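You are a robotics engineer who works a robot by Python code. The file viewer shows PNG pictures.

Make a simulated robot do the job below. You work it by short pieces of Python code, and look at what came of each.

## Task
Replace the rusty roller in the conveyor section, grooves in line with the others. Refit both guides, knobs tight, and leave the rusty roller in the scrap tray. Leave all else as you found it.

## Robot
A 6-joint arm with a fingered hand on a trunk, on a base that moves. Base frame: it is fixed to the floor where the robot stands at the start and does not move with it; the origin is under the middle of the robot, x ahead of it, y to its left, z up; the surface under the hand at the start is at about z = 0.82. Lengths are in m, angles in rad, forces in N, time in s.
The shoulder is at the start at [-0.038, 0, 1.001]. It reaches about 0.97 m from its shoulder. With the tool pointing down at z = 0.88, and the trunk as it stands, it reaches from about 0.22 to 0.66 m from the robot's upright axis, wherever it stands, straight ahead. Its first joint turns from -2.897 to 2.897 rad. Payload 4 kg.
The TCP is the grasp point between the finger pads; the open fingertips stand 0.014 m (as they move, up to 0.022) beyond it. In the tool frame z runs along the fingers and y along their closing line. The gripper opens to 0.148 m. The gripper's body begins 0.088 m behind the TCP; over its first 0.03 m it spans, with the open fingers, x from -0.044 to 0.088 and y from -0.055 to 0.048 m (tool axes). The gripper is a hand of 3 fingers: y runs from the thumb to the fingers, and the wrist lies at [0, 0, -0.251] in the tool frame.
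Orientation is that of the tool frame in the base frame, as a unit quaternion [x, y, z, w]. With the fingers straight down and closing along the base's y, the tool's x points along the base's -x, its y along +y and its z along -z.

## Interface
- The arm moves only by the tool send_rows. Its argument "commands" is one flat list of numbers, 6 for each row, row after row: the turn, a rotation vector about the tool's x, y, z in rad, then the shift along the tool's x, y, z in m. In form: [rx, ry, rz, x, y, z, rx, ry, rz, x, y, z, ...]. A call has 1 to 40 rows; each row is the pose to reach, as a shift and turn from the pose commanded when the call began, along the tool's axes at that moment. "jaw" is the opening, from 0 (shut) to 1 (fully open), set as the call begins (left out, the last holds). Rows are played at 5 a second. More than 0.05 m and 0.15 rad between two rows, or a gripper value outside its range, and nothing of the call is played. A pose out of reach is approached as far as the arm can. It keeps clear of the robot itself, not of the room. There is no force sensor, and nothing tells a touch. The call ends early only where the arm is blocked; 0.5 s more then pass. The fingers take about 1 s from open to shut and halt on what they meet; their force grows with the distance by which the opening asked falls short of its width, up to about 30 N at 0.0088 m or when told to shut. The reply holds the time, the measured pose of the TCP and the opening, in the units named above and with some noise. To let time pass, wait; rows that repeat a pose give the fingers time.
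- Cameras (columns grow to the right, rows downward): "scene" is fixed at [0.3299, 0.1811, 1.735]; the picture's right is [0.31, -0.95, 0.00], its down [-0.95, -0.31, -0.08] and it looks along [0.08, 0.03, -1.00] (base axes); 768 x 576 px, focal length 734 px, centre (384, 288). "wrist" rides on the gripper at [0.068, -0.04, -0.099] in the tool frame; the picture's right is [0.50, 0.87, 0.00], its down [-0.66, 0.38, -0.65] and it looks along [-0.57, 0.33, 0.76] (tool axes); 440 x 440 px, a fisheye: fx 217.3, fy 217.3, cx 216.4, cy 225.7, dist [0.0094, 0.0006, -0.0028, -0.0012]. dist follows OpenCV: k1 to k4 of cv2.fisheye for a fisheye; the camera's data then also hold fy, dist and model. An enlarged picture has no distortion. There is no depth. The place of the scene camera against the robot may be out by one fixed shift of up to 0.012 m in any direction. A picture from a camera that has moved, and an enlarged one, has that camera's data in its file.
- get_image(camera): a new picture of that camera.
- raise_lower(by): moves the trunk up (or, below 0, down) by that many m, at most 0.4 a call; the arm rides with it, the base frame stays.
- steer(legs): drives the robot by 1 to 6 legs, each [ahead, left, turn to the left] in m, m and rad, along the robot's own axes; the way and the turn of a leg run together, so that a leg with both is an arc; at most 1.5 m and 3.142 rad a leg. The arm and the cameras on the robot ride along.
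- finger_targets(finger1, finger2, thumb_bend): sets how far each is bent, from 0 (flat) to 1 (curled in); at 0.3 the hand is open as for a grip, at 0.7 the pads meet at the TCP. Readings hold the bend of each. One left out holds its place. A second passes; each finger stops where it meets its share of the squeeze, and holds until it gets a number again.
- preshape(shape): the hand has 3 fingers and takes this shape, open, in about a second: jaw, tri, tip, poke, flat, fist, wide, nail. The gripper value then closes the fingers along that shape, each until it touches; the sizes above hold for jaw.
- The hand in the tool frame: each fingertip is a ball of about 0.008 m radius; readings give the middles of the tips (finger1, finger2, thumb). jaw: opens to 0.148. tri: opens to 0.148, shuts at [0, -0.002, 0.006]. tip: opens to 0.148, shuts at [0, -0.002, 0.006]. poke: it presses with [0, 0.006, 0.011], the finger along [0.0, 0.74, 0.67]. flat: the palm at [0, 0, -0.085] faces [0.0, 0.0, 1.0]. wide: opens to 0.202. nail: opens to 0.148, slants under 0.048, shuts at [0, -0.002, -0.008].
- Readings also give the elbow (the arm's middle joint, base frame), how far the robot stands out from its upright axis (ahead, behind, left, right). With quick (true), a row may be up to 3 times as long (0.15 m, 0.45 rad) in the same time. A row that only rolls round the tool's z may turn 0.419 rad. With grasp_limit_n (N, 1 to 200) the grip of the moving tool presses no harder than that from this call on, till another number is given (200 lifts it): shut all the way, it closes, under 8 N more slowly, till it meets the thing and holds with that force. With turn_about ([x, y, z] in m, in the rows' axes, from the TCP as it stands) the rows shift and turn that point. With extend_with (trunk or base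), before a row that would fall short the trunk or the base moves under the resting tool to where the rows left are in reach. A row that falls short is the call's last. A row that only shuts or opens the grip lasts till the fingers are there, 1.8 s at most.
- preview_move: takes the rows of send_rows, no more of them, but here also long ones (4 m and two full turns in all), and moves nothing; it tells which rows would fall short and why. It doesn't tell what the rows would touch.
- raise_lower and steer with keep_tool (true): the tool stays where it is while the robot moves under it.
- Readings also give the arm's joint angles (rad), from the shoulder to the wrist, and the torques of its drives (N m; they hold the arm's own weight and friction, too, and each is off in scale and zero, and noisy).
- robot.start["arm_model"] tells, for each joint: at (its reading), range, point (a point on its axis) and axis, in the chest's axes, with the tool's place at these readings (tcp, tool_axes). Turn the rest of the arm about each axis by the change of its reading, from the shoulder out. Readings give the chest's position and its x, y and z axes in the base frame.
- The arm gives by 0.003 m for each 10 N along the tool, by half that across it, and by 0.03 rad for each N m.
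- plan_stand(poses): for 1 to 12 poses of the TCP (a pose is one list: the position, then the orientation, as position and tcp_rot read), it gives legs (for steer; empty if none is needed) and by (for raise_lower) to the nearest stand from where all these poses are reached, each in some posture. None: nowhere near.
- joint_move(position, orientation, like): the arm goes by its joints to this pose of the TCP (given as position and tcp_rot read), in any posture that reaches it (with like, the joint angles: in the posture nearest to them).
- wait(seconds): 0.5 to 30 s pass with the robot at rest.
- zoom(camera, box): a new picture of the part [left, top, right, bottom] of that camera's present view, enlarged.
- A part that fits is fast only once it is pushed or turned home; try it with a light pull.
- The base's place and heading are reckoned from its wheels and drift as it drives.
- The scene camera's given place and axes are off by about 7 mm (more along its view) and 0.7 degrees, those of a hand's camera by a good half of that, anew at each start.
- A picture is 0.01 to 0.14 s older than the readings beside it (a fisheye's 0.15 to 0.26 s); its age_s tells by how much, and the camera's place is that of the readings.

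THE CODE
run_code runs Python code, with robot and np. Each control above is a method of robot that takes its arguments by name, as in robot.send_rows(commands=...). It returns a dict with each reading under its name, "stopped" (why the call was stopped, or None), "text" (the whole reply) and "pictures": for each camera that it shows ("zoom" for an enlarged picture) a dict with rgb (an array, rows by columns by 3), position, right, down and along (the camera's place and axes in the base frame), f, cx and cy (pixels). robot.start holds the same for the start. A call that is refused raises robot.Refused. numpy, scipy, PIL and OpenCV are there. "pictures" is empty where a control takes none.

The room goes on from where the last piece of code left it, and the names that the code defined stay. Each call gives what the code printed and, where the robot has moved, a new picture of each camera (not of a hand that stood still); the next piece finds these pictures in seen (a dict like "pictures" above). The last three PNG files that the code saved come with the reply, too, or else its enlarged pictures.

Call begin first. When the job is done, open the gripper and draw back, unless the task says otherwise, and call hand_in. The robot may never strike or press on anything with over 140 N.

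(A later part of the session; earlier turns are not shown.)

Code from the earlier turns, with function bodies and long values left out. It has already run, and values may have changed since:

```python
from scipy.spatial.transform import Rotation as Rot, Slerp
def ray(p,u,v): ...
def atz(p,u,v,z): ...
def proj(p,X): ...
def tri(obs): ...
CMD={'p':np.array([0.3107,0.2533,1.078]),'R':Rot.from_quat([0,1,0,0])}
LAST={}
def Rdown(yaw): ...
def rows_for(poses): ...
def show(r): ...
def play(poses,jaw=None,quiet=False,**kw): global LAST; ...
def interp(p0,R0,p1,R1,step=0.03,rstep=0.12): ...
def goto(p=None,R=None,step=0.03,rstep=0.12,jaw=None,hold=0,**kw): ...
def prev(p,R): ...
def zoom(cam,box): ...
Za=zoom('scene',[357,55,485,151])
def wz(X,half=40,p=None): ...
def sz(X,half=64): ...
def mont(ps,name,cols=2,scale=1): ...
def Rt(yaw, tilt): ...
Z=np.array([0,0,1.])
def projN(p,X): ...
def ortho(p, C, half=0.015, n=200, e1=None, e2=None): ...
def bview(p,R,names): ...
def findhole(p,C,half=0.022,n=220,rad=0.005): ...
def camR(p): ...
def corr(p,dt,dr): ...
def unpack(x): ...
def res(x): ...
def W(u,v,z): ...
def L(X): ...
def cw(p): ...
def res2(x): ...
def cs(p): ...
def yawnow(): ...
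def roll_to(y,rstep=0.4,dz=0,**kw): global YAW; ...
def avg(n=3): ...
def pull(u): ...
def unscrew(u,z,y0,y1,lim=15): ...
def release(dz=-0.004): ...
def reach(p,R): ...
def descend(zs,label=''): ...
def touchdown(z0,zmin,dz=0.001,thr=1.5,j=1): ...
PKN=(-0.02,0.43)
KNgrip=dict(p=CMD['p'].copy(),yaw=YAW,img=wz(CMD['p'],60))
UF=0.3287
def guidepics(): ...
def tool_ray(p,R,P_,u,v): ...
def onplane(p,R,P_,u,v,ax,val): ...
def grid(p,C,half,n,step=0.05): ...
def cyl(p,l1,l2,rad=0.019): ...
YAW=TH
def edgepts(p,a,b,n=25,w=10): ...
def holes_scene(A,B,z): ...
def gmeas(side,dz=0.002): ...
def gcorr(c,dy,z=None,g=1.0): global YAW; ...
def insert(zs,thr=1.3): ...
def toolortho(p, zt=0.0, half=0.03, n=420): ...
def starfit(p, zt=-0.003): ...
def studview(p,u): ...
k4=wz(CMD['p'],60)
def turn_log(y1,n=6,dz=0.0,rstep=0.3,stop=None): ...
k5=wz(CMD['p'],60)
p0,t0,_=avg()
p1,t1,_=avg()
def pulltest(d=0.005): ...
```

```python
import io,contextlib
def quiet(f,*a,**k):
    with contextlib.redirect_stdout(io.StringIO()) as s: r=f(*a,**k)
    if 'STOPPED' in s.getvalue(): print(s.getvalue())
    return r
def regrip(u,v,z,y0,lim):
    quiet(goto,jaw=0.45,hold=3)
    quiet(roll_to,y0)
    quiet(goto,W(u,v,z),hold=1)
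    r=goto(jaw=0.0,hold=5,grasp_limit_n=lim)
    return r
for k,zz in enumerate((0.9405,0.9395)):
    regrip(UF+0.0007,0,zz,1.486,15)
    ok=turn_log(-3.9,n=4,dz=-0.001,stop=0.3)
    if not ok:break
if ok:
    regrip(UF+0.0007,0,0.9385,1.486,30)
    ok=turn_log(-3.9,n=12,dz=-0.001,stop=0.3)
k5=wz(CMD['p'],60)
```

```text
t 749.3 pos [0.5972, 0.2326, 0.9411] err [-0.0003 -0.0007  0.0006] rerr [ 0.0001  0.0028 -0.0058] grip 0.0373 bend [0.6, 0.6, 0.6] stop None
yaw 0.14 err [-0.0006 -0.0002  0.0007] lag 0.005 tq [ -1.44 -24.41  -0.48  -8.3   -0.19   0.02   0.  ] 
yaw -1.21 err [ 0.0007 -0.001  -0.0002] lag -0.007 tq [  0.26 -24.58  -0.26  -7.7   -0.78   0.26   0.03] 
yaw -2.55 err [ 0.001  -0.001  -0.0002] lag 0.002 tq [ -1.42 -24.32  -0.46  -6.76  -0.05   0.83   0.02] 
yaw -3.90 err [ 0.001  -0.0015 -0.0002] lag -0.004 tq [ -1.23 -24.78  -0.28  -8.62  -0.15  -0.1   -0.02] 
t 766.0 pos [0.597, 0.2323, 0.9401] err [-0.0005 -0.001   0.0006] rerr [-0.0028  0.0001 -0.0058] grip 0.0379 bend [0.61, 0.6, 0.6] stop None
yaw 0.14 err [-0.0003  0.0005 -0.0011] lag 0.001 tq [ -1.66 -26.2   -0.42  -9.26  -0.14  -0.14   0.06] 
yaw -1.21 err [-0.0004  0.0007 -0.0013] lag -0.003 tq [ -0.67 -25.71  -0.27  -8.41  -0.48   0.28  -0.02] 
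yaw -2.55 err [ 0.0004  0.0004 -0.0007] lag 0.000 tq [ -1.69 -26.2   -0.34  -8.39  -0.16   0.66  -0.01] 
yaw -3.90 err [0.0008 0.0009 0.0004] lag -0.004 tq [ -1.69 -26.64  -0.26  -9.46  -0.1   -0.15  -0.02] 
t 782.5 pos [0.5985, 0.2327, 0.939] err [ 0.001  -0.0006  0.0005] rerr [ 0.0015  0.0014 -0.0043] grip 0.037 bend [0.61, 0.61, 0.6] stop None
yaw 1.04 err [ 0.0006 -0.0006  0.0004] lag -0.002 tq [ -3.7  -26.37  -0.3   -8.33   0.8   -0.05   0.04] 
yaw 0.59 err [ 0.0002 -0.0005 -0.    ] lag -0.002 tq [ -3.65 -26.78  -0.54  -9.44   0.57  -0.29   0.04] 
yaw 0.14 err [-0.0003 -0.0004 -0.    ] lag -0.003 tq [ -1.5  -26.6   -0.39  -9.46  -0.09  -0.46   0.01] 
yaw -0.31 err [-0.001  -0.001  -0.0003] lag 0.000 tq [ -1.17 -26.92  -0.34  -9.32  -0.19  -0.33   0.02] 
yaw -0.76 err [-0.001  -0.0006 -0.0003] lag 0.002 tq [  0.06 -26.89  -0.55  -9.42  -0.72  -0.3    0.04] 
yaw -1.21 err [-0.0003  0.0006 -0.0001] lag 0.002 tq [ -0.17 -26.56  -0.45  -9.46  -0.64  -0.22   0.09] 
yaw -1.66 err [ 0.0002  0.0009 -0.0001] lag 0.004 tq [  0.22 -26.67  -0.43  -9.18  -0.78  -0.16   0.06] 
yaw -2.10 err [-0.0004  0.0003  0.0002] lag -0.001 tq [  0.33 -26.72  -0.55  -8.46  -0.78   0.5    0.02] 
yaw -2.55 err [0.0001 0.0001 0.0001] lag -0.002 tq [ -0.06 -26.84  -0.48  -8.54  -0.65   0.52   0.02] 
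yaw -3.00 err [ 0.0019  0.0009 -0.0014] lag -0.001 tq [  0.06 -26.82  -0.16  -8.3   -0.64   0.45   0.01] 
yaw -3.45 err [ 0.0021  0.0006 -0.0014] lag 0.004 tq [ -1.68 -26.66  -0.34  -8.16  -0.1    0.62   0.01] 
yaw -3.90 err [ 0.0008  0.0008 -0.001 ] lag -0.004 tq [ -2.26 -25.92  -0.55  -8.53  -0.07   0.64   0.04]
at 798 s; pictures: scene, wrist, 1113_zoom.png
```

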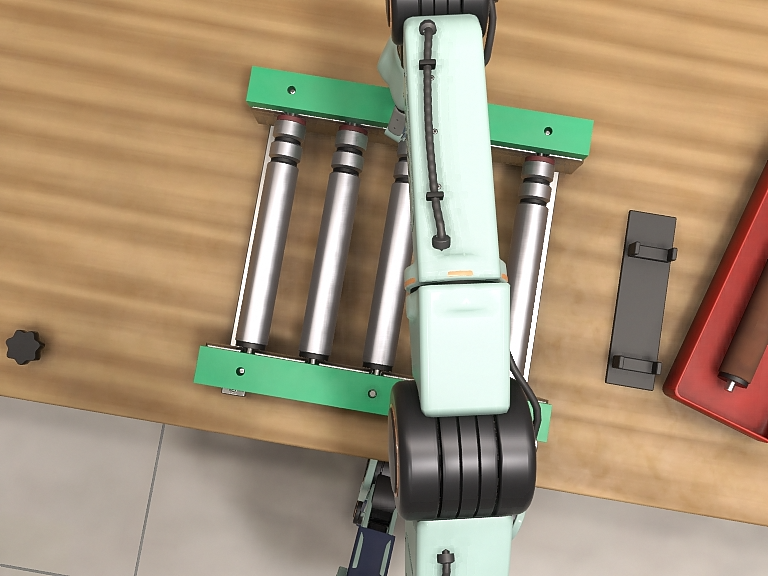

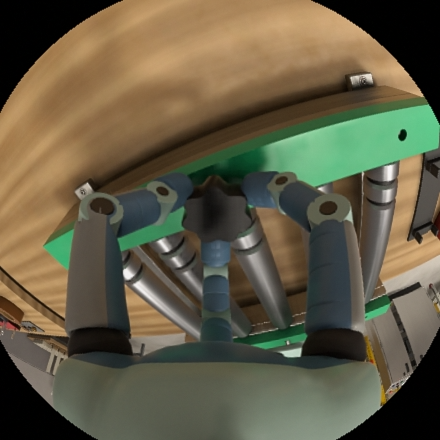

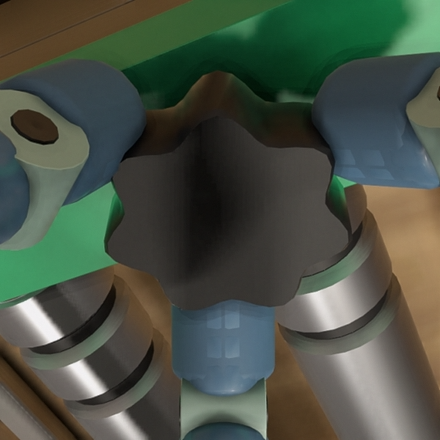

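```python
regrip(UF+0.0007,0,0.938,1.486,30)
ka=wz(CMD['p'],60)
ok=turn_log(-3.9,n=27,dz=-0.0008,rstep=0.1,stop=0.2)
kb=wz(CMD['p'],60)
mont([toolortho(ka,-0.002),toolortho(kb,-0.002)],'m1.png',2)
```

```text
t 807.9 pos [0.5983, 0.2327, 0.9365] err [ 0.0008 -0.0006 -0.0015] rerr [ 0.      0.     -0.0043] grip 0.0381 bend [0.62, 0.61, 0.6] stop None
yaw 1.29 err [ 0.0006 -0.0007 -0.0016] lag -0.004 tq [ -3.4  -26.4   -0.67  -9.1    0.69  -0.1    0.06] 
yaw 1.09 err [ 0.0004 -0.0009 -0.0014] lag 0.002 tq [ -3.86 -27.28  -0.3   -9.28   0.68  -0.26   0.06] 
yaw 0.89 err [-0.0012 -0.0024 -0.001 ] lag -0.001 tq [ -3.5  -27.1   -0.31 -10.02   0.57  -0.35   0.05] 
yaw 0.69 err [-0.0014 -0.0023 -0.001 ] lag 0.002 tq [ -3.82 -27.52  -0.32 -10.35   0.61  -0.79  -0.02] 
yaw 0.49 err [-0.0002 -0.0014 -0.002 ] lag 0.000 tq [ -3.69 -27.53  -0.61 -10.38   0.57  -1.     0.02] 
yaw 0.29 err [-0.0004 -0.0013 -0.0019] lag -0.000 tq [ -3.68 -27.42  -0.44 -10.82   0.57  -1.01   0.02] 
yaw 0.09 err [-0.0007 -0.001  -0.0019] lag 0.000 tq [ -3.69 -27.69  -0.54 -10.12   0.53  -0.98  -0.02] 
yaw -0.11 err [-0.0015 -0.0007 -0.0011] lag -0.000 tq [ -1.76 -26.25  -0.54  -9.75  -0.02  -0.96   0.06] 
yaw -0.31 err [-0.0017 -0.0004 -0.0009] lag -0.002 tq [ -2.09 -27.48  -0.16 -10.8   -0.05  -0.94   0.04] 
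yaw -0.51 err [-0.0003  0.0002 -0.0009] lag -0.001 tq [ -0.75 -27.7   -0.43 -10.65  -0.5   -0.88   0.06] 
yaw -0.71 err [-0.0003  0.0006 -0.0009] lag 0.004 tq [ -0.31 -27.78  -0.51 -10.6   -0.6   -0.88   0.04] 
yaw -0.91 err [-0.0029  0.0006 -0.0015] lag 0.001 tq [ -0.46 -27.92  -0.22 -10.93  -0.67  -0.9    0.06] 
yaw -1.11 err [-0.0028  0.001  -0.0016] lag -0.001 tq [ -0.57 -27.46  -0.26 -10.3   -0.57  -0.7    0.04] 
yaw -1.31 err [-0.0005  0.0017 -0.0023] lag 0.005 tq [  1.34 -27.65  -0.44 -10.36  -1.12  -0.68   0.05] 
yaw -1.51 err [-0.0005  0.0019 -0.0024] lag 0.003 tq [  0.9  -27.32  -0.17  -9.93  -1.04  -0.15   0.05] 
yaw -1.71 err [-0.0002  0.0022 -0.0023] lag 0.000 tq [  0.82 -27.3   -0.24  -9.56  -1.04   0.1    0.02] 
yaw -1.91 err [-0.0006  0.001  -0.0003] lag -0.001 tq [  0.94 -27.38  -0.5   -9.63  -0.99   0.1    0.06] 
yaw -2.10 err [-0.0005  0.0011 -0.0004] lag 0.003 tq [  0.89 -27.68  -0.45  -8.54  -0.98   0.86   0.05] 
yaw -2.30 err [-0.      0.0017 -0.0008] lag 0.003 tq [  0.66 -27.05  -0.47  -8.82  -0.88   0.9    0.04] 
yaw -2.50 err [ 0.0004  0.002  -0.0013] lag 0.005 tq [  0.68 -27.3   -0.48  -8.61  -0.98   0.9    0.09] 
yaw -2.70 err [ 0.002   0.0022 -0.0018] lag 0.007 tq [  0.87 -27.    -0.53  -8.13  -0.91   1.44   0.12] 
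yaw -2.90 err [ 0.0023  0.002  -0.0018] lag 0.008 tq [  0.66 -27.01  -0.38  -7.62  -0.9    1.64   0.13] 
yaw -3.10 err [ 0.0025  0.0018 -0.0018] lag 0.006 tq [ -0.86 -26.94  -0.53  -7.76  -0.29   1.66   0.23]
at 836 s; pictures: scene, wrist, m1.png
```

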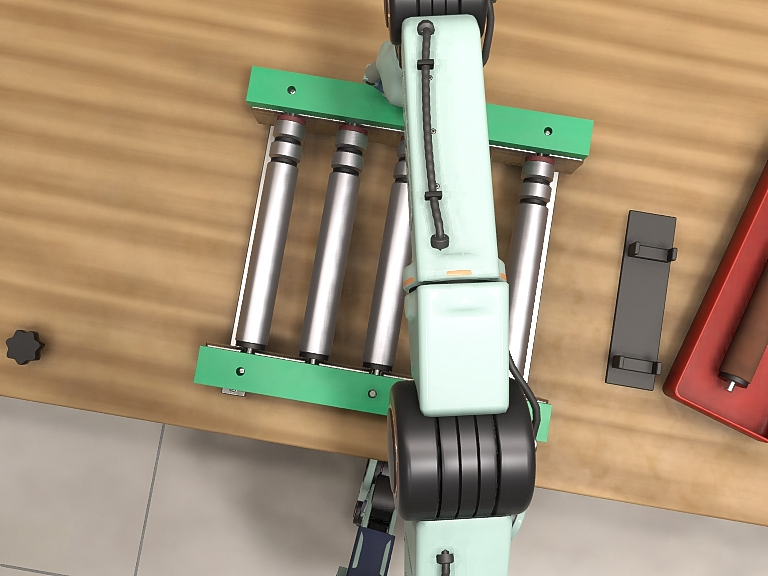

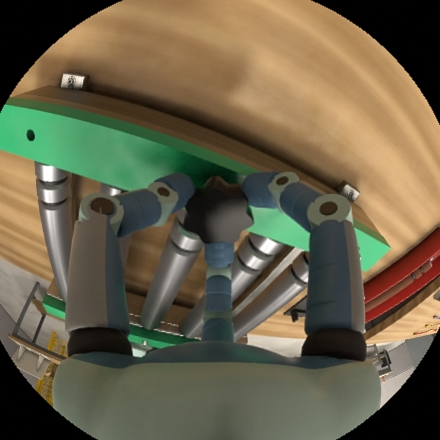

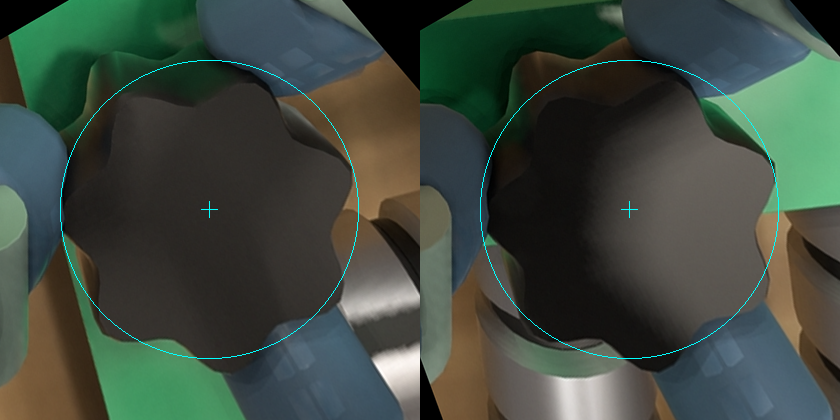

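```python
ims=[kb]
for k in range(3):
    ok=turn_log(YAW-0.2,n=2,rstep=0.1,stop=0.6)
    ims.append(wz(CMD['p'],60));print(LAST['fingertips'])
    if not ok:break
mont([toolortho(x,-0.002) for x in ims],'m1.png',2)
```

```text
yaw -3.20 err [ 0.0013  0.0026 -0.0004] lag 0.006 tq [ -0.5  -26.65  -0.48  -8.25  -0.33   1.5    0.22] 
yaw -3.30 err [ 0.0013  0.0023 -0.0004] lag 0.010 tq [ -0.69 -27.12  -0.12  -7.82  -0.28   1.5    0.26] 
[[0.0213, 0.0135, 0.0049], [-0.0221, 0.0143, 0.0053], [0.0005, -0.0237, 0.0046]]
yaw -3.40 err [ 0.0014  0.0009 -0.0005] lag 0.008 tq [ -0.37 -26.74  -0.48  -8.18  -0.36   1.57   0.3 ] 
yaw -3.50 err [ 0.0013  0.0009 -0.0005] lag 0.005 tq [ -1.58 -26.98  -0.42  -7.84   0.03   1.46   0.29] 
[[0.0213, 0.0135, 0.0049], [-0.0219, 0.0149, 0.0043], [0.0005, -0.0237, 0.0046]]
yaw -3.60 err [ 0.0013  0.0007 -0.0005] lag 0.009 tq [ -2.21 -26.99  -0.47  -7.83   0.3    1.31   0.34] 
yaw -3.70 err [ 0.0013  0.0005 -0.0004] lag 0.012 tq [ -1.76 -26.92  -0.21  -8.96   0.17   0.7    0.38] 
[[0.0197, 0.0141, 0.0049], [-0.0219, 0.0149, 0.0043], [0.0005, -0.0237, 0.0046]]
at 843 s; pictures: scene, wrist, m1.png
```

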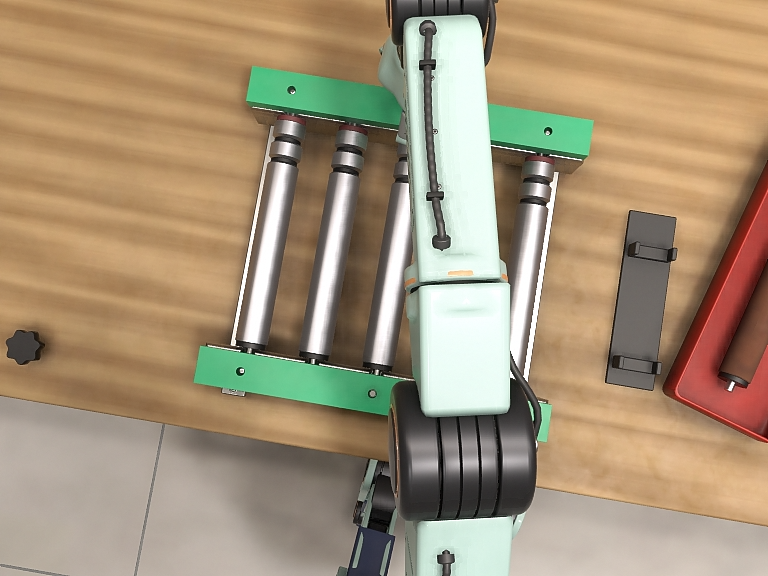

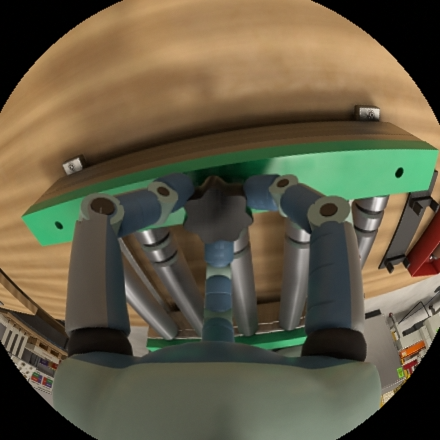

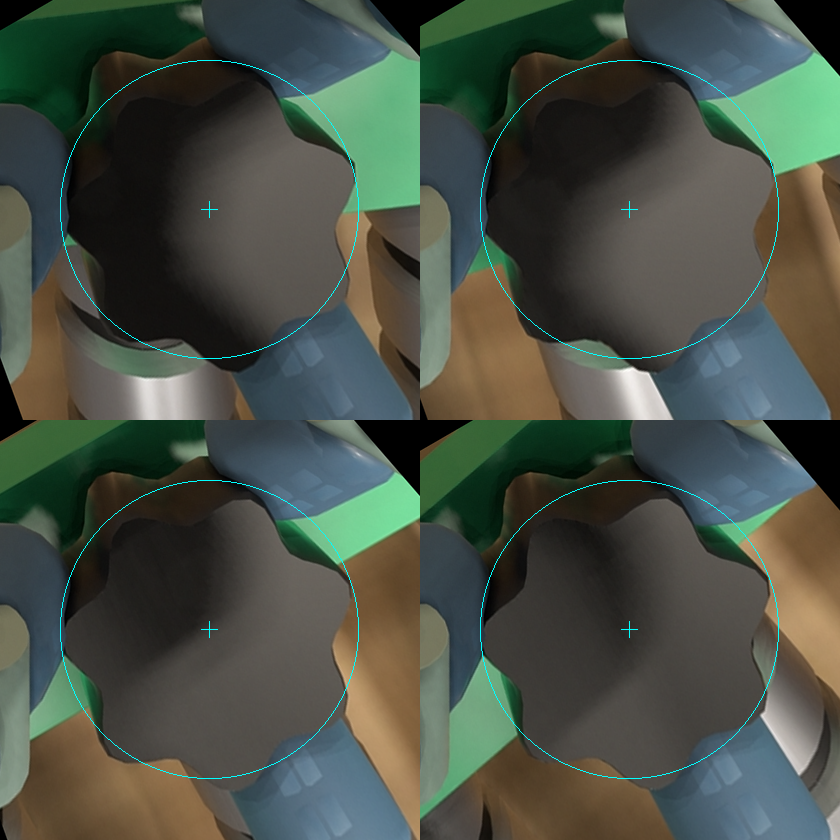

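```python
regrip(UF+0.0007,0,0.9365,YAW+3*0.8976,30)
ims=[wz(CMD['p'],60)]
for k in range(5):
    ok=turn_log(YAW-0.2,n=2,rstep=0.1,stop=0.65)
    ims.append(wz(CMD['p'],60));print(LAST['fingertips'])
    if not ok:break
mont([toolortho(x,-0.003) for x in ims],'m1.png',3)
```

```text
t 850.4 pos [0.5982, 0.2333, 0.9355] err [ 0.0007  0.     -0.001 ] rerr [ 0.0019  0.0035 -0.004 ] grip 0.0377 bend [0.61, 0.61, 0.6] stop None
yaw -1.11 err [ 0.0017 -0.0003 -0.0005] lag 0.001 tq [ -2.55 -28.05  -0.32  -9.63   0.44   0.48   0.22] 
yaw -1.21 err [ 0.0018 -0.0001 -0.0005] lag 0.013 tq [ -3.58 -28.58  -0.03  -9.96   0.7   -0.12   0.39] 
[[0.0228, 0.0105, 0.0055], [-0.0198, 0.0141, 0.0053], [-0.0001, -0.0248, 0.005]]
yaw -1.31 err [ 0.0017  0.0001 -0.0005] lag 0.015 tq [ -3.42 -28.14  -0.52  -9.76   0.64  -0.11   0.43] 
yaw -1.41 err [ 0.0016  0.0001 -0.0005] lag 0.017 tq [ -2.58 -27.94  -0.5   -9.8    0.5    0.15   0.49] 
[[0.0226, 0.012, 0.005], [-0.0208, 0.0127, 0.005], [-0.0001, -0.0248, 0.005]]
yaw -1.51 err [ 0.0015  0.     -0.0003] lag 0.016 tq [ -1.66 -29.78  -0.16 -10.22   0.07   0.55   0.52] 
yaw -1.61 err [ 0.0014  0.0001 -0.0002] lag 0.016 tq [ -1.52 -30.02  -0.24 -10.92   0.03   0.37   0.55] 
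[[0.0212, 0.0117, 0.0048], [-0.0201, 0.0132, 0.0055], [-0.0001, -0.0248, 0.005]]
yaw -1.71 err [ 0.0013  0.0002 -0.0002] lag 0.015 tq [ -1.56 -30.1   -0.29 -10.9    0.12   0.33   0.57] 
yaw -1.81 err [-0.0009 -0.0002 -0.0007] lag 0.016 tq [ -0.94 -30.9   -0.28 -11.42  -0.26  -0.41   0.57] 
[[0.0212, 0.0131, 0.0046], [-0.0244, 0.0059, 0.005], [-0.0006, -0.024, 0.0048]]
yaw -1.91 err [-0.0015 -0.0001 -0.0003] lag 0.015 tq [ -1.68 -30.96  -0.32 -13.5   -0.02  -1.54   0.49] 
yaw -2.01 err [-0.0033 -0.0024 -0.0008] lag 0.015 tq [ -2.44 -30.35  -0.24 -12.92   0.37  -2.43   0.55] 
[[0.0265, 0.0104, 0.0061], [-0.0206, 0.0125, 0.0061], [0.0009, -0.0232, 0.0048]]
at 863 s; pictures: scene, wrist, m1.png
```

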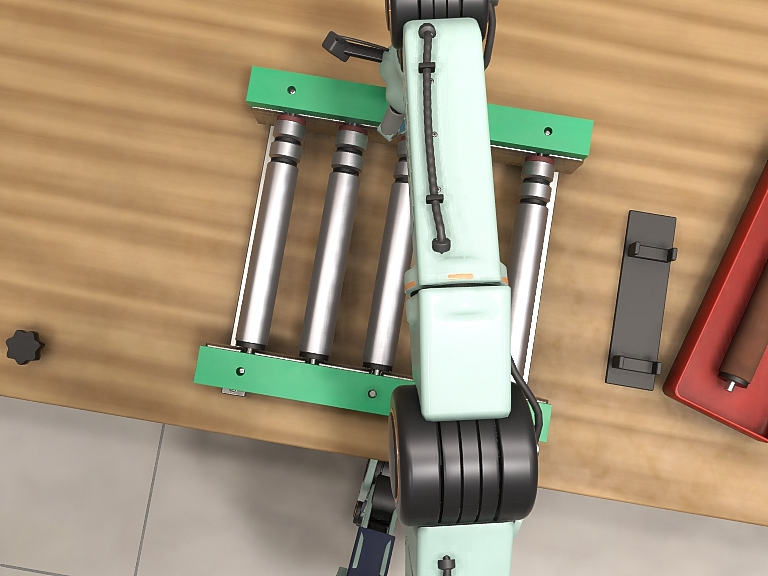

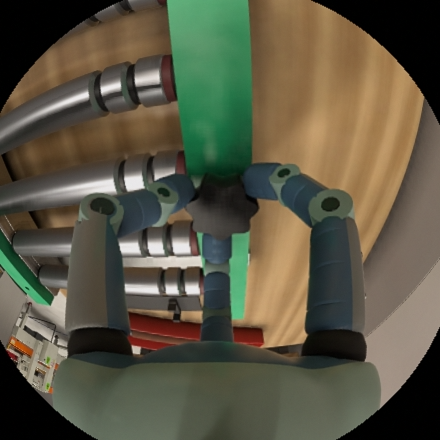

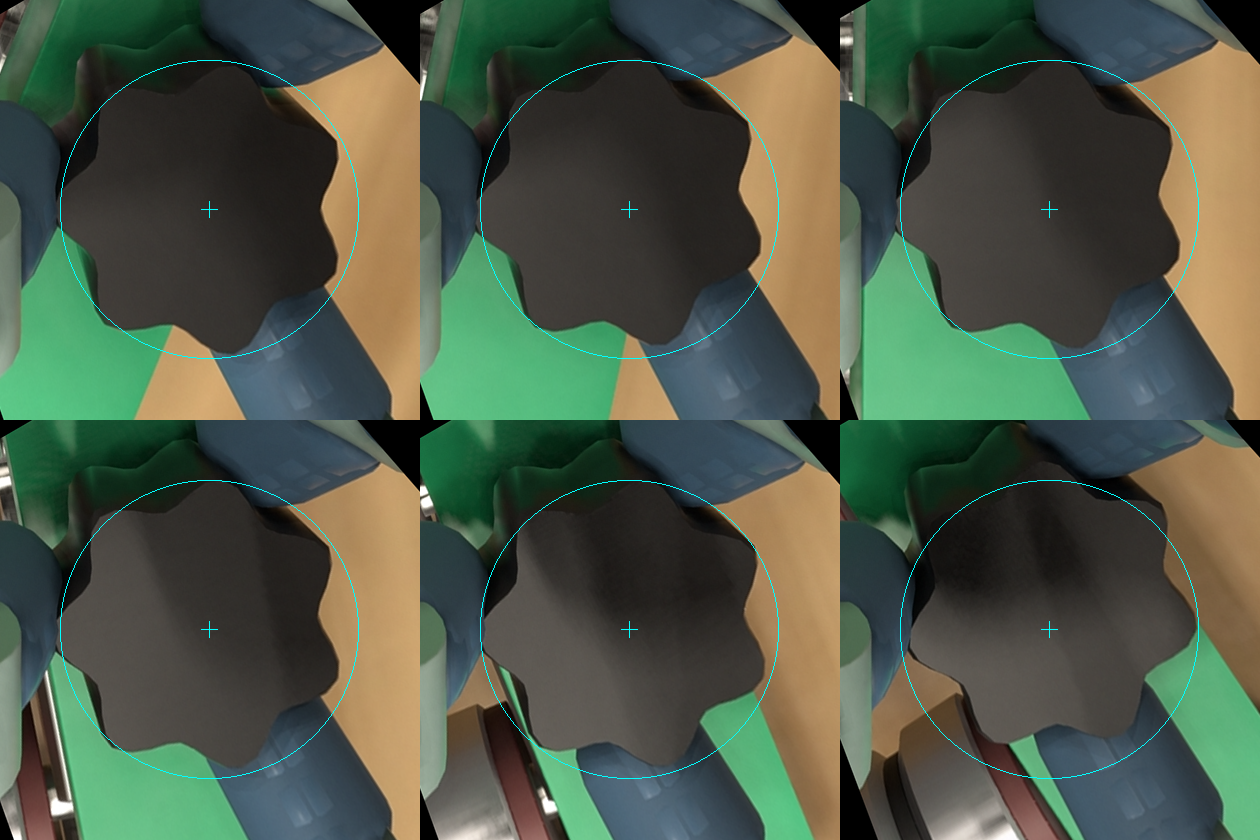

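```python
goto(jaw=0.5,hold=4)
goto(W(UF,0,0.98),step=0.01)
roll_to(0.3)
goto(W(0.15,0.22,0.975),step=0.03,jaw=0.45)
roll_to(KNgrip['yaw'])
goto(W(0.0,0.36,0.96),step=0.025)
goto(W(*PKN,0.89),step=0.02,hold=1)
goto(KNgrip['p']+Z*0.0005,step=0.008,hold=2)
k0=wz(CMD['p'],60)
r=goto(jaw=0.0,hold=6,grasp_limit_n=15);print(r['fingertips'],r['joint torques'])
k1=wz(CMD['p'],60)
r=goto(CMD['p']+Z*0.012,step=0.004,hold=2)
k2=wz(CMD['p'],60)
mont([toolortho(x,-0.003) for x in(KNgrip['img'],k0,k1,k2)],'m1.png',2)
Za2=zoom('scene',[357,55,485,151]);mont([Za,Za2],'m2.png',2,0.8)
```

```text
t 865.5 pos [0.5981, 0.2326, 0.9372] err [ 0.0006 -0.0007  0.0007] rerr [ 0.0017  0.0011 -0.0035] grip 0.0743 bend [0.5, 0.5, 0.49] stop None
t 866.9 pos [0.5969, 0.2336, 0.9804] err [0.0001 0.0004 0.0004] rerr [ 0.0017  0.0011 -0.0035] grip 0.0743 bend [0.5, 0.5, 0.49] stop None
t 868.5 pos [0.5973, 0.2333, 0.9805] err [0.0005 0.0001 0.0005] rerr [0.    0.    0.001] grip 0.0743 bend [0.5, 0.5, 0.49] stop None
t 870.9 pos [0.3844, 0.4218, 0.9757] err [0.0002 0.0012 0.0007] rerr [-0.0017 -0.0023 -0.0049] grip 0.0667 bend [0.52, 0.52, 0.52] stop None
t 872.1 pos [0.3853, 0.4215, 0.9745] err [ 0.0011  0.0009 -0.0005] rerr [-0.0016  0.0013  0.0002] grip 0.0667 bend [0.52, 0.52, 0.52] stop None
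t 874.4 pos [0.2136, 0.5348, 0.9616] err [0.0004 0.0008 0.0016] rerr [-0.    -0.    -0.007] grip 0.0667 bend [0.52, 0.52, 0.52] stop None
t 876.1 pos [0.1811, 0.5994, 0.8911] err [-0.0008 -0.0003  0.0011] rerr [-0.0003  0.0028 -0.007 ] grip 0.0667 bend [0.52, 0.52, 0.52] stop None
t 877.8 pos [0.1832, 0.6013, 0.8444] err [0.0013 0.0016 0.0004] rerr [-0.0003  0.0028 -0.007 ] grip 0.0667 bend [0.52, 0.52, 0.52] stop None
t 880.4 pos [0.1832, 0.6014, 0.8445] err [0.0013 0.0017 0.0005] rerr [-0.0003  0.0028 -0.007 ] grip 0.0374 bend [0.6, 0.6, 0.61] stop None
[[0.0241, 0.0139, 0.0049], [-0.0234, 0.0133, 0.0049], [-0.0005, -0.024, 0.0062]] [-4.29, -23.42, -0.23, -7.87, -0.13, -0.02, 0.01]
t 881.7 pos [0.1832, 0.6005, 0.8573] err [0.0013 0.0008 0.0013] rerr [-0.0003  0.0028 -0.007 ] grip 0.0374 bend [0.6, 0.6, 0.61] stop None
at 882 s; pictures: scene, wrist, m1.png, m2.png
```

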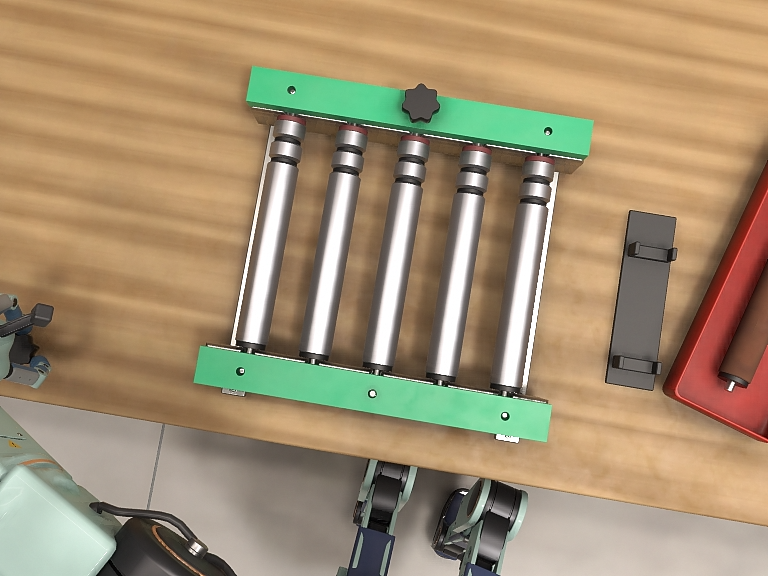

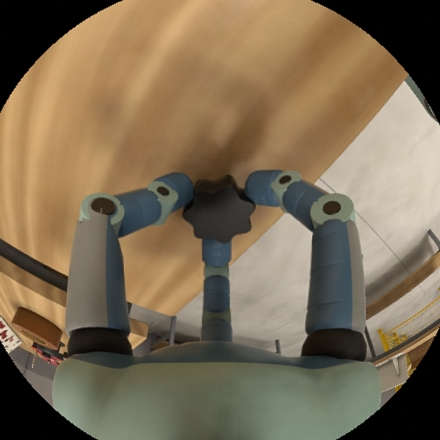

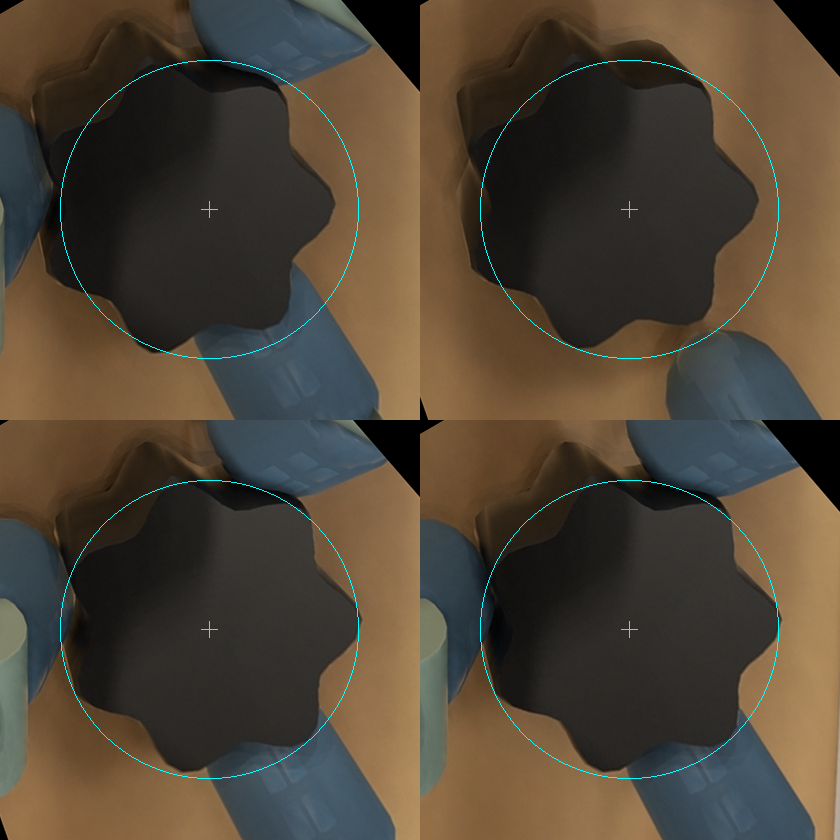

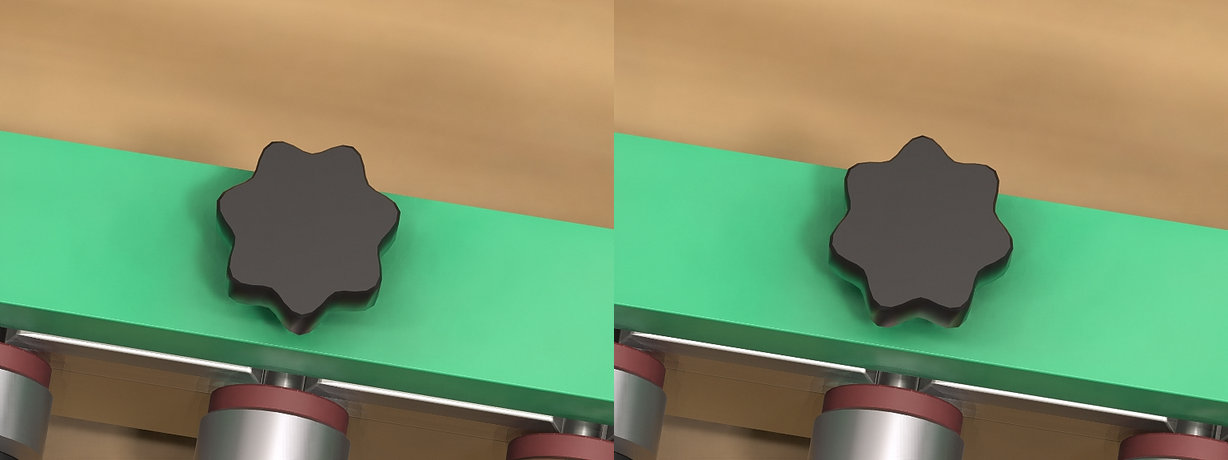

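```python
goto(W(*PKN,0.92),step=0.012)
goto(W(0.0,0.33,0.975),step=0.02)
goto(W(0.0017,0.001,0.98),step=0.025,hold=3)
a=wz(W(0,0,0.92),36);k3=wz(CMD['p'],60)
goto(W(0.0017,0.001,0.955),step=0.006,hold=1)
ok=insert([0.949,0.947,0.945,0.944,0.943,0.942,0.941,0.940,0.939,0.938,0.937],thr=1.0)
k4=wz(CMD['p'],60)
mont(studview(a,0)+[toolortho(k3,-0.003),toolortho(k4,-0.003)],'m1.png',2)
```

```text
t 883.3 pos [0.1828, 0.6016, 0.9211] err [0.0009 0.0019 0.0011] rerr [ 0.0013  0.0016 -0.007 ] grip 0.0374 bend [0.6, 0.6, 0.61] stop None
t 885.0 pos [0.2181, 0.5044, 0.9752] err [-0.      0.      0.0002] rerr [ 0.0044 -0.001  -0.0054] grip 0.0374 bend [0.6, 0.6, 0.61] stop None
t 888.5 pos [0.2736, 0.1814, 0.9814] err [-0.0005  0.0012  0.0014] rerr [ 0.0028  0.0003 -0.0054] grip 0.0377 bend [0.6, 0.6, 0.61] stop None
t 890.0 pos [0.274, 0.181, 0.9561] err [-0.0001  0.0008  0.0011] rerr [ 0.0028  0.0003 -0.0054] grip 0.0377 bend [0.6, 0.6, 0.61] stop None
z 0.9490 err [-0.0005  0.0004  0.0013] tq [-0.6  -9.52 -0.48 -7.42 -0.08 -0.05  0.03]
z 0.9470 err [-0.0012 -0.0001  0.001 ] tq [-0.74 -9.44 -0.16 -7.37 -0.13  0.   -0.01]
z 0.9450 err [ 0.0006 -0.0001  0.    ] tq [-0.57 -9.68 -0.32 -7.08 -0.1  -0.01  0.03]
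z 0.9440 err [ 0.0006 -0.0002  0.0005] tq [-0.42 -9.04 -0.52 -6.67 -0.13 -0.01  0.  ]
z 0.9430 err [ 0.0001 -0.0002  0.0023] tq [-0.61 -8.59 -0.24 -6.26 -0.1   0.1  -0.02]
resisted at 0.943
at 896 s; pictures: scene, wrist, m1.png
```

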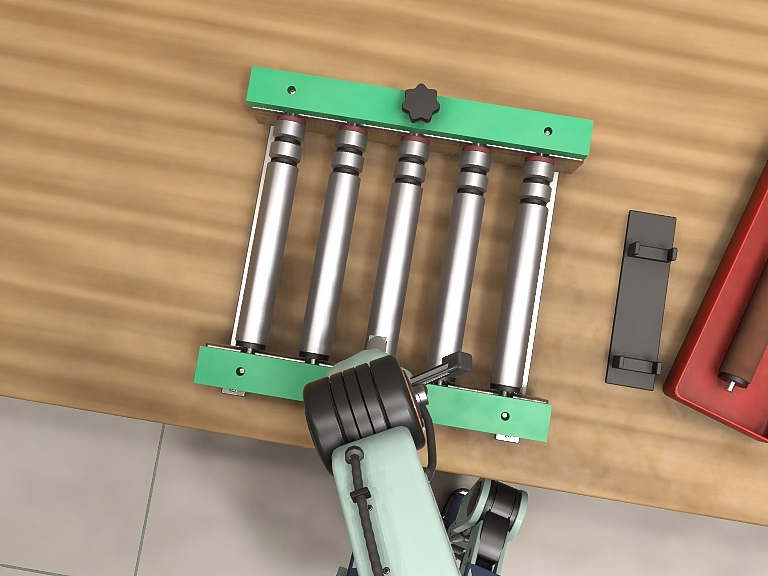

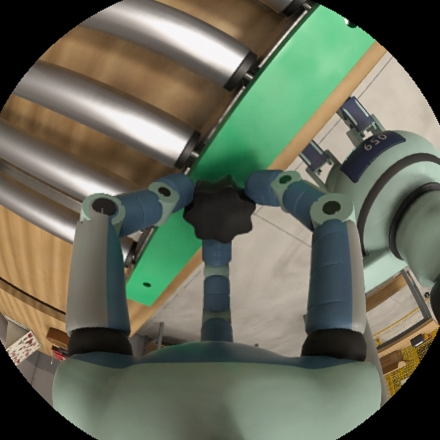

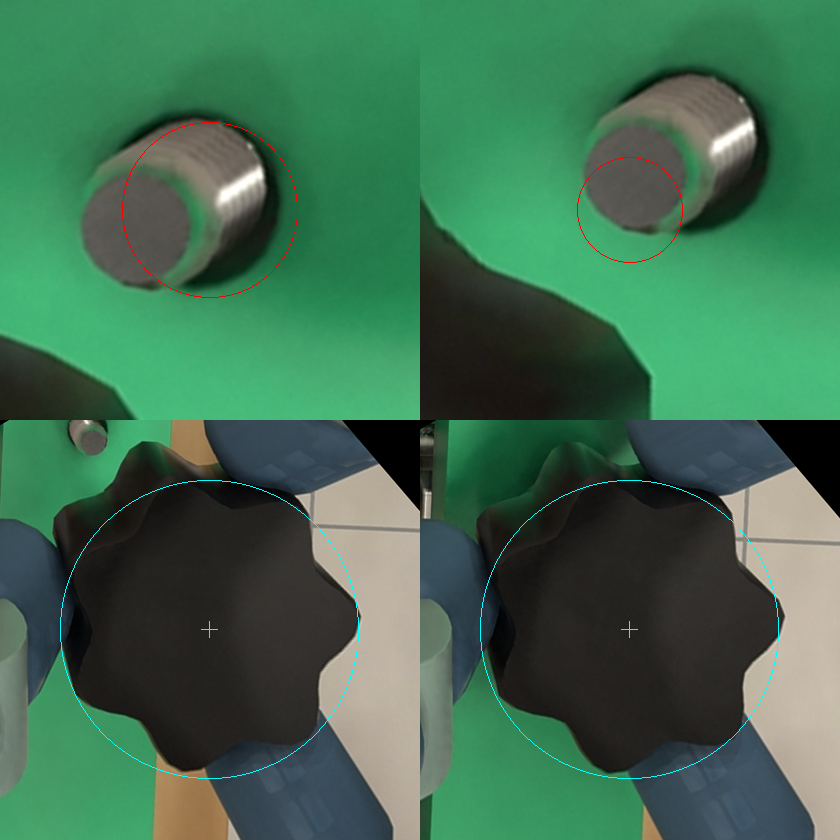

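```python
c0=np.array([0.0017,0.001]);found=False
for rad in (0.001,0.002,0.003):
    for a_ in np.arange(8)*np.pi/4+np.pi:
        q=c0+rad*np.array([np.cos(a_),np.sin(a_)])
        r=goto(W(q[0],q[1],0.9422),hold=1,quiet=True);r2=robot.wait(seconds=0.5)
        t=(np.array(r['joint torques'])+r2['joint torques'])/2
        print(q,t.round(2),round(r2['position'][2],4))
        if t[3]<-6.9 and t[1]<-9.2: found=True;break
    if found:break
print(found)
```

```text
[0.0007 0.001 ] [-0.62 -7.68 -0.32 -5.14 -0.02  0.4   0.02] 0.9442
[0.001  0.0003] [-0.45 -7.6  -0.4  -4.68  0.02  0.33 -0.02] 0.9442
[0.0017 0.    ] [ 0.31 -7.26 -0.43 -5.15 -0.4   0.26 -0.02] 0.9441
[0.0024 0.0003] [-0.1  -7.44 -0.36 -5.8  -0.36 -0.14  0.02] 0.9445
[0.0027 0.001 ] [-0.4  -8.18 -0.17 -6.4  -0.29 -0.32  0.  ] 0.9447
[0.0024 0.0017] [-0.84 -7.56 -0.27 -5.98  0.12 -0.25  0.02] 0.9436
[0.0017 0.002 ] [-1.04 -8.25 -0.31 -6.3   0.26 -0.18  0.  ] 0.9437
[0.001  0.0017] [-0.76 -7.68 -0.35 -4.77  0.18  0.27  0.  ] 0.945
[-0.0003  0.001 ] [-0.52 -8.04 -0.42 -5.8   0.02  0.25 -0.01] 0.945
[ 0.0003 -0.0004] [-0.21 -8.35  0.02 -5.66 -0.29  0.19  0.03] 0.9454
[ 0.0017 -0.001 ] [-0.34 -8.31 -0.48 -6.38 -0.36 -0.08 -0.02] 0.9445
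[ 0.0031 -0.0004] [-0.38 -8.43 -0.38 -6.88 -0.24 -0.29 -0.  ] 0.9443
[0.0037 0.001 ] [-0.48 -9.34 -0.36 -6.98 -0.11 -0.04 -0.02] 0.9432
True
at 913 s; pictures: scene, wrist
```

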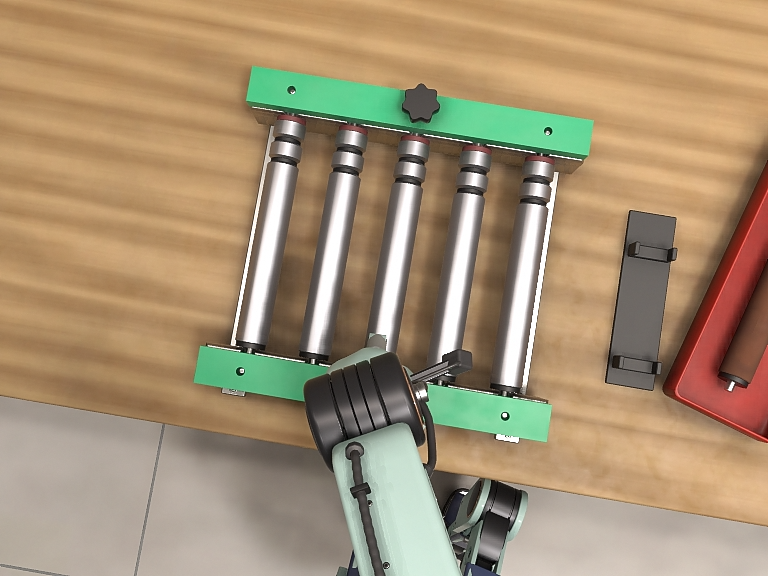

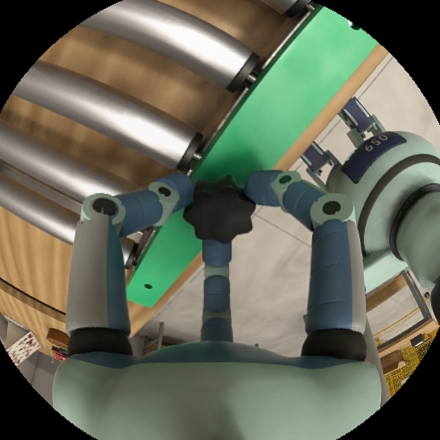

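```python
ok=insert([0.9415,0.9405,0.9395,0.9385,0.9375],thr=1.0)
k5=wz(CMD['p'],60)
pz=robot.wait(seconds=0.5)['position'][2];print(pz)
if pz<0.9425:
    # the knob's axis is off the tool axis by about 2 mm: turn about the stud
    st=W(0.0015,0.0005,0);kt=CMD['R'].inv().apply(st+Z*CMD['p'][2]-CMD['p']);print(kt)
    y0=YAW;zc=CMD['p'][2]
    for j in range(6):
        ps=[]
        for i in range(1,4):
            f=(j*3+i)/18;y=y0-5.386*f;R=Rdown(y);ps.append((st+Z*(zc-0.001*f)-R.apply(kt),R))
        r=play(ps,quiet=True);YAW=y;r2=robot.wait(seconds=0.5)
        print(round(y,2),np.array(r2['position'])-CMD['p'],r2['joint torques'],r['stopped'])
    pulltest()
```

```text
z 0.9415 err [-0.0005  0.      0.0006] tq [-0.56 -9.86 -0.26 -7.3  -0.12 -0.04 -0.  ]
z 0.9405 err [-0.0003  0.0002  0.    ] tq [-1.06 -9.66 -0.17 -7.08 -0.04 -0.02  0.02]
z 0.9395 err [-0.0004  0.0002  0.0005] tq [-0.64 -8.82 -0.54 -6.63 -0.12  0.02 -0.04]
z 0.9385 err [-0.0003  0.0002  0.0015] tq [-0.56 -8.57 -0.44 -6.14 -0.14  0.06 -0.04]
resisted at 0.9385
0.94
[0.0004 0.0022 0.    ]
0.89 [-0.0004  0.001   0.0019] [0.05, -7.29, -0.37, -5.46, -0.22, 0.16, 0.0] None
-0.01 [ 0.0003 -0.0004  0.0014] [-0.94, -8.05, -0.39, -6.31, -0.01, 0.05, 0.04] None
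-0.91 [ 0.     -0.0008  0.0022] [-0.93, -8.16, -0.38, -5.67, 0.11, 0.11, -0.05] None
-1.8 [0.0002 0.0007 0.002 ] [-0.95, -8.57, -0.09, -6.05, 0.25, 0.05, 0.01] None
-2.7 [0.0001 0.0001 0.0016] [-0.53, -8.41, -0.28, -6.01, -0.09, 0.22, 0.07] None
-3.6 [-0.0001  0.001   0.002 ] [-0.76, -7.98, -0.39, -5.39, 0.07, 0.2, 0.03] None
pull [ 0.0006 -0.0002  0.0018] [-0.46   -5.5633 -0.14   -5.7167 -0.0867 -0.4033 -0.05  ] 0.9395000000000001 0.9413
at 934 s; pictures: scene, wrist, 1302_zoom.png
```

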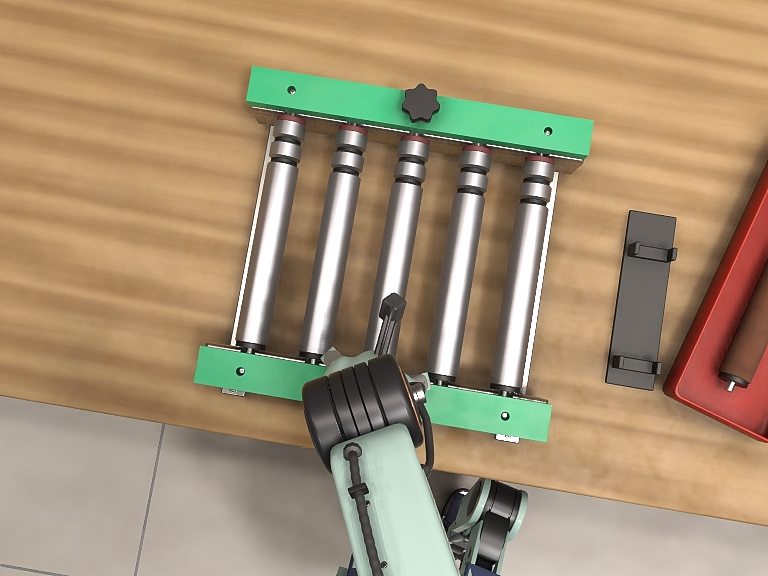

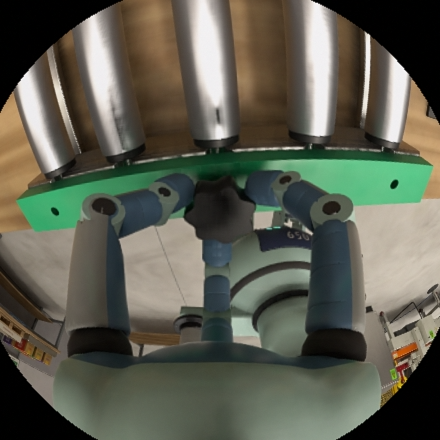

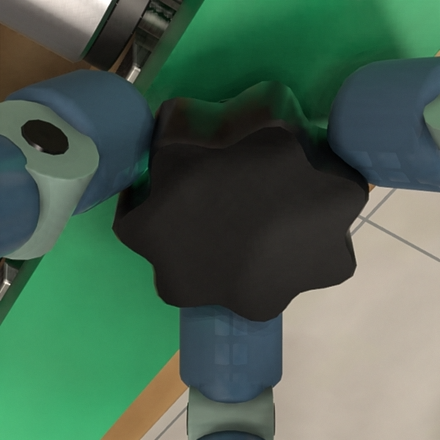

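```python
for k,(zz,lim,n) in enumerate(((0.9395,15,4),(0.9385,15,4),(0.9375,30,9))):
    regrip(0.0012,0.0003,zz,1.786,lim)
    ok=turn_log(-3.6,n=n,dz=-0.001,stop=0.2)
    if not ok:break
k5=wz(CMD['p'],60)
```

```text
t 942.7 pos [0.2735, 0.1792, 0.9393] err [-0.0002 -0.0002 -0.0002] rerr [-0.     -0.     -0.0026] grip 0.0375 bend [0.61, 0.61, 0.6] stop None
yaw 0.44 err [-0.0001  0.0002  0.0001] lag 0.000 tq [ -1.   -11.8   -0.5   -9.01  -0.08   0.01   0.02] 
yaw -0.91 err [ 0.0009  0.0002 -0.0007] lag -0.002 tq [ -1.14 -11.19  -0.38  -7.18   0.24   0.54   0.07] 
yaw -2.25 err [ 0.0008 -0.0001 -0.0006] lag -0.004 tq [ -1.28 -11.63  -0.34  -7.56   0.2    0.56   0.02] 
yaw -3.60 err [0.0005 0.0003 0.    ] lag 0.002 tq [ -1.1  -10.24  -0.3   -8.19  -0.11  -0.15  -0.02] 
t 959.8 pos [0.2746, 0.1792, 0.9393] err [ 0.0009 -0.0002  0.0008] rerr [-0.0072  0.0006 -0.0042] grip 0.0367 bend [0.61, 0.6, 0.6] stop None
yaw 0.44 err [-0.0003  0.0006  0.0004] lag -0.002 tq [-0.8  -9.49 -0.48 -7.26 -0.15  0.09  0.02] 
yaw -0.91 err [-0.      0.001   0.0003] lag -0.004 tq [-0.68 -9.48 -0.24 -6.96 -0.06 -0.08  0.02] 
yaw -2.25 err [ 0.0005 -0.0008 -0.    ] lag 0.001 tq [-1.23 -9.74 -0.42 -5.8   0.2   0.48  0.06] 
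yaw -3.60 err [ 0.0005 -0.0008  0.0003] lag 0.004 tq [ -1.88 -10.36  -0.4   -8.12   0.43  -0.16   0.03] 
t 977.2 pos [0.274, 0.18, 0.9375] err [0.0003 0.0006 0.    ] rerr [-0.0028 -0.0003 -0.0026] grip 0.0374 bend [0.61, 0.61, 0.6] stop None
yaw 1.19 err [0.0003 0.0007 0.    ] lag -0.004 tq [ -0.99 -10.4   -0.38  -6.76   0.08   0.72   0.05] 
yaw 0.59 err [ 0.0002  0.0007 -0.0001] lag -0.001 tq [ -0.85 -10.79  -0.64  -7.08   0.08   0.55  -0.02] 
yaw -0.01 err [ 0.0003  0.0008 -0.0001] lag -0.005 tq [ -1.1  -10.    -0.36  -6.83   0.24   0.86   0.04] 
yaw -0.61 err [0.0004 0.0006 0.0001] lag 0.000 tq [ -1.5  -11.53  -0.38  -7.74   0.18   0.6    0.06] 
yaw -1.21 err [0.0006 0.0004 0.0002] lag -0.002 tq [ -1.18 -11.98  -0.66  -7.86   0.24   0.49   0.02] 
yaw -1.80 err [ 0.0003  0.0005 -0.0003] lag 0.003 tq [ -1.22 -12.34  -0.48  -7.65   0.18   0.5    0.  ] 
yaw -2.40 err [ 0.0002  0.0004 -0.0001] lag 0.002 tq [ -1.4  -12.88  -0.08  -8.76   0.14   0.47   0.  ] 
yaw -3.00 err [ 0.0003  0.0006 -0.0001] lag 0.000 tq [ -1.   -12.76  -0.43 -10.21  -0.05  -0.15   0.02] 
yaw -3.60 err [ 0.0001  0.0008 -0.0001] lag -0.004 tq [ -0.9  -13.48  -0.4  -10.4   -0.14  -0.4    0.06]
at 990 s; pictures: scene, wrist, 1375_zoom.png
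```

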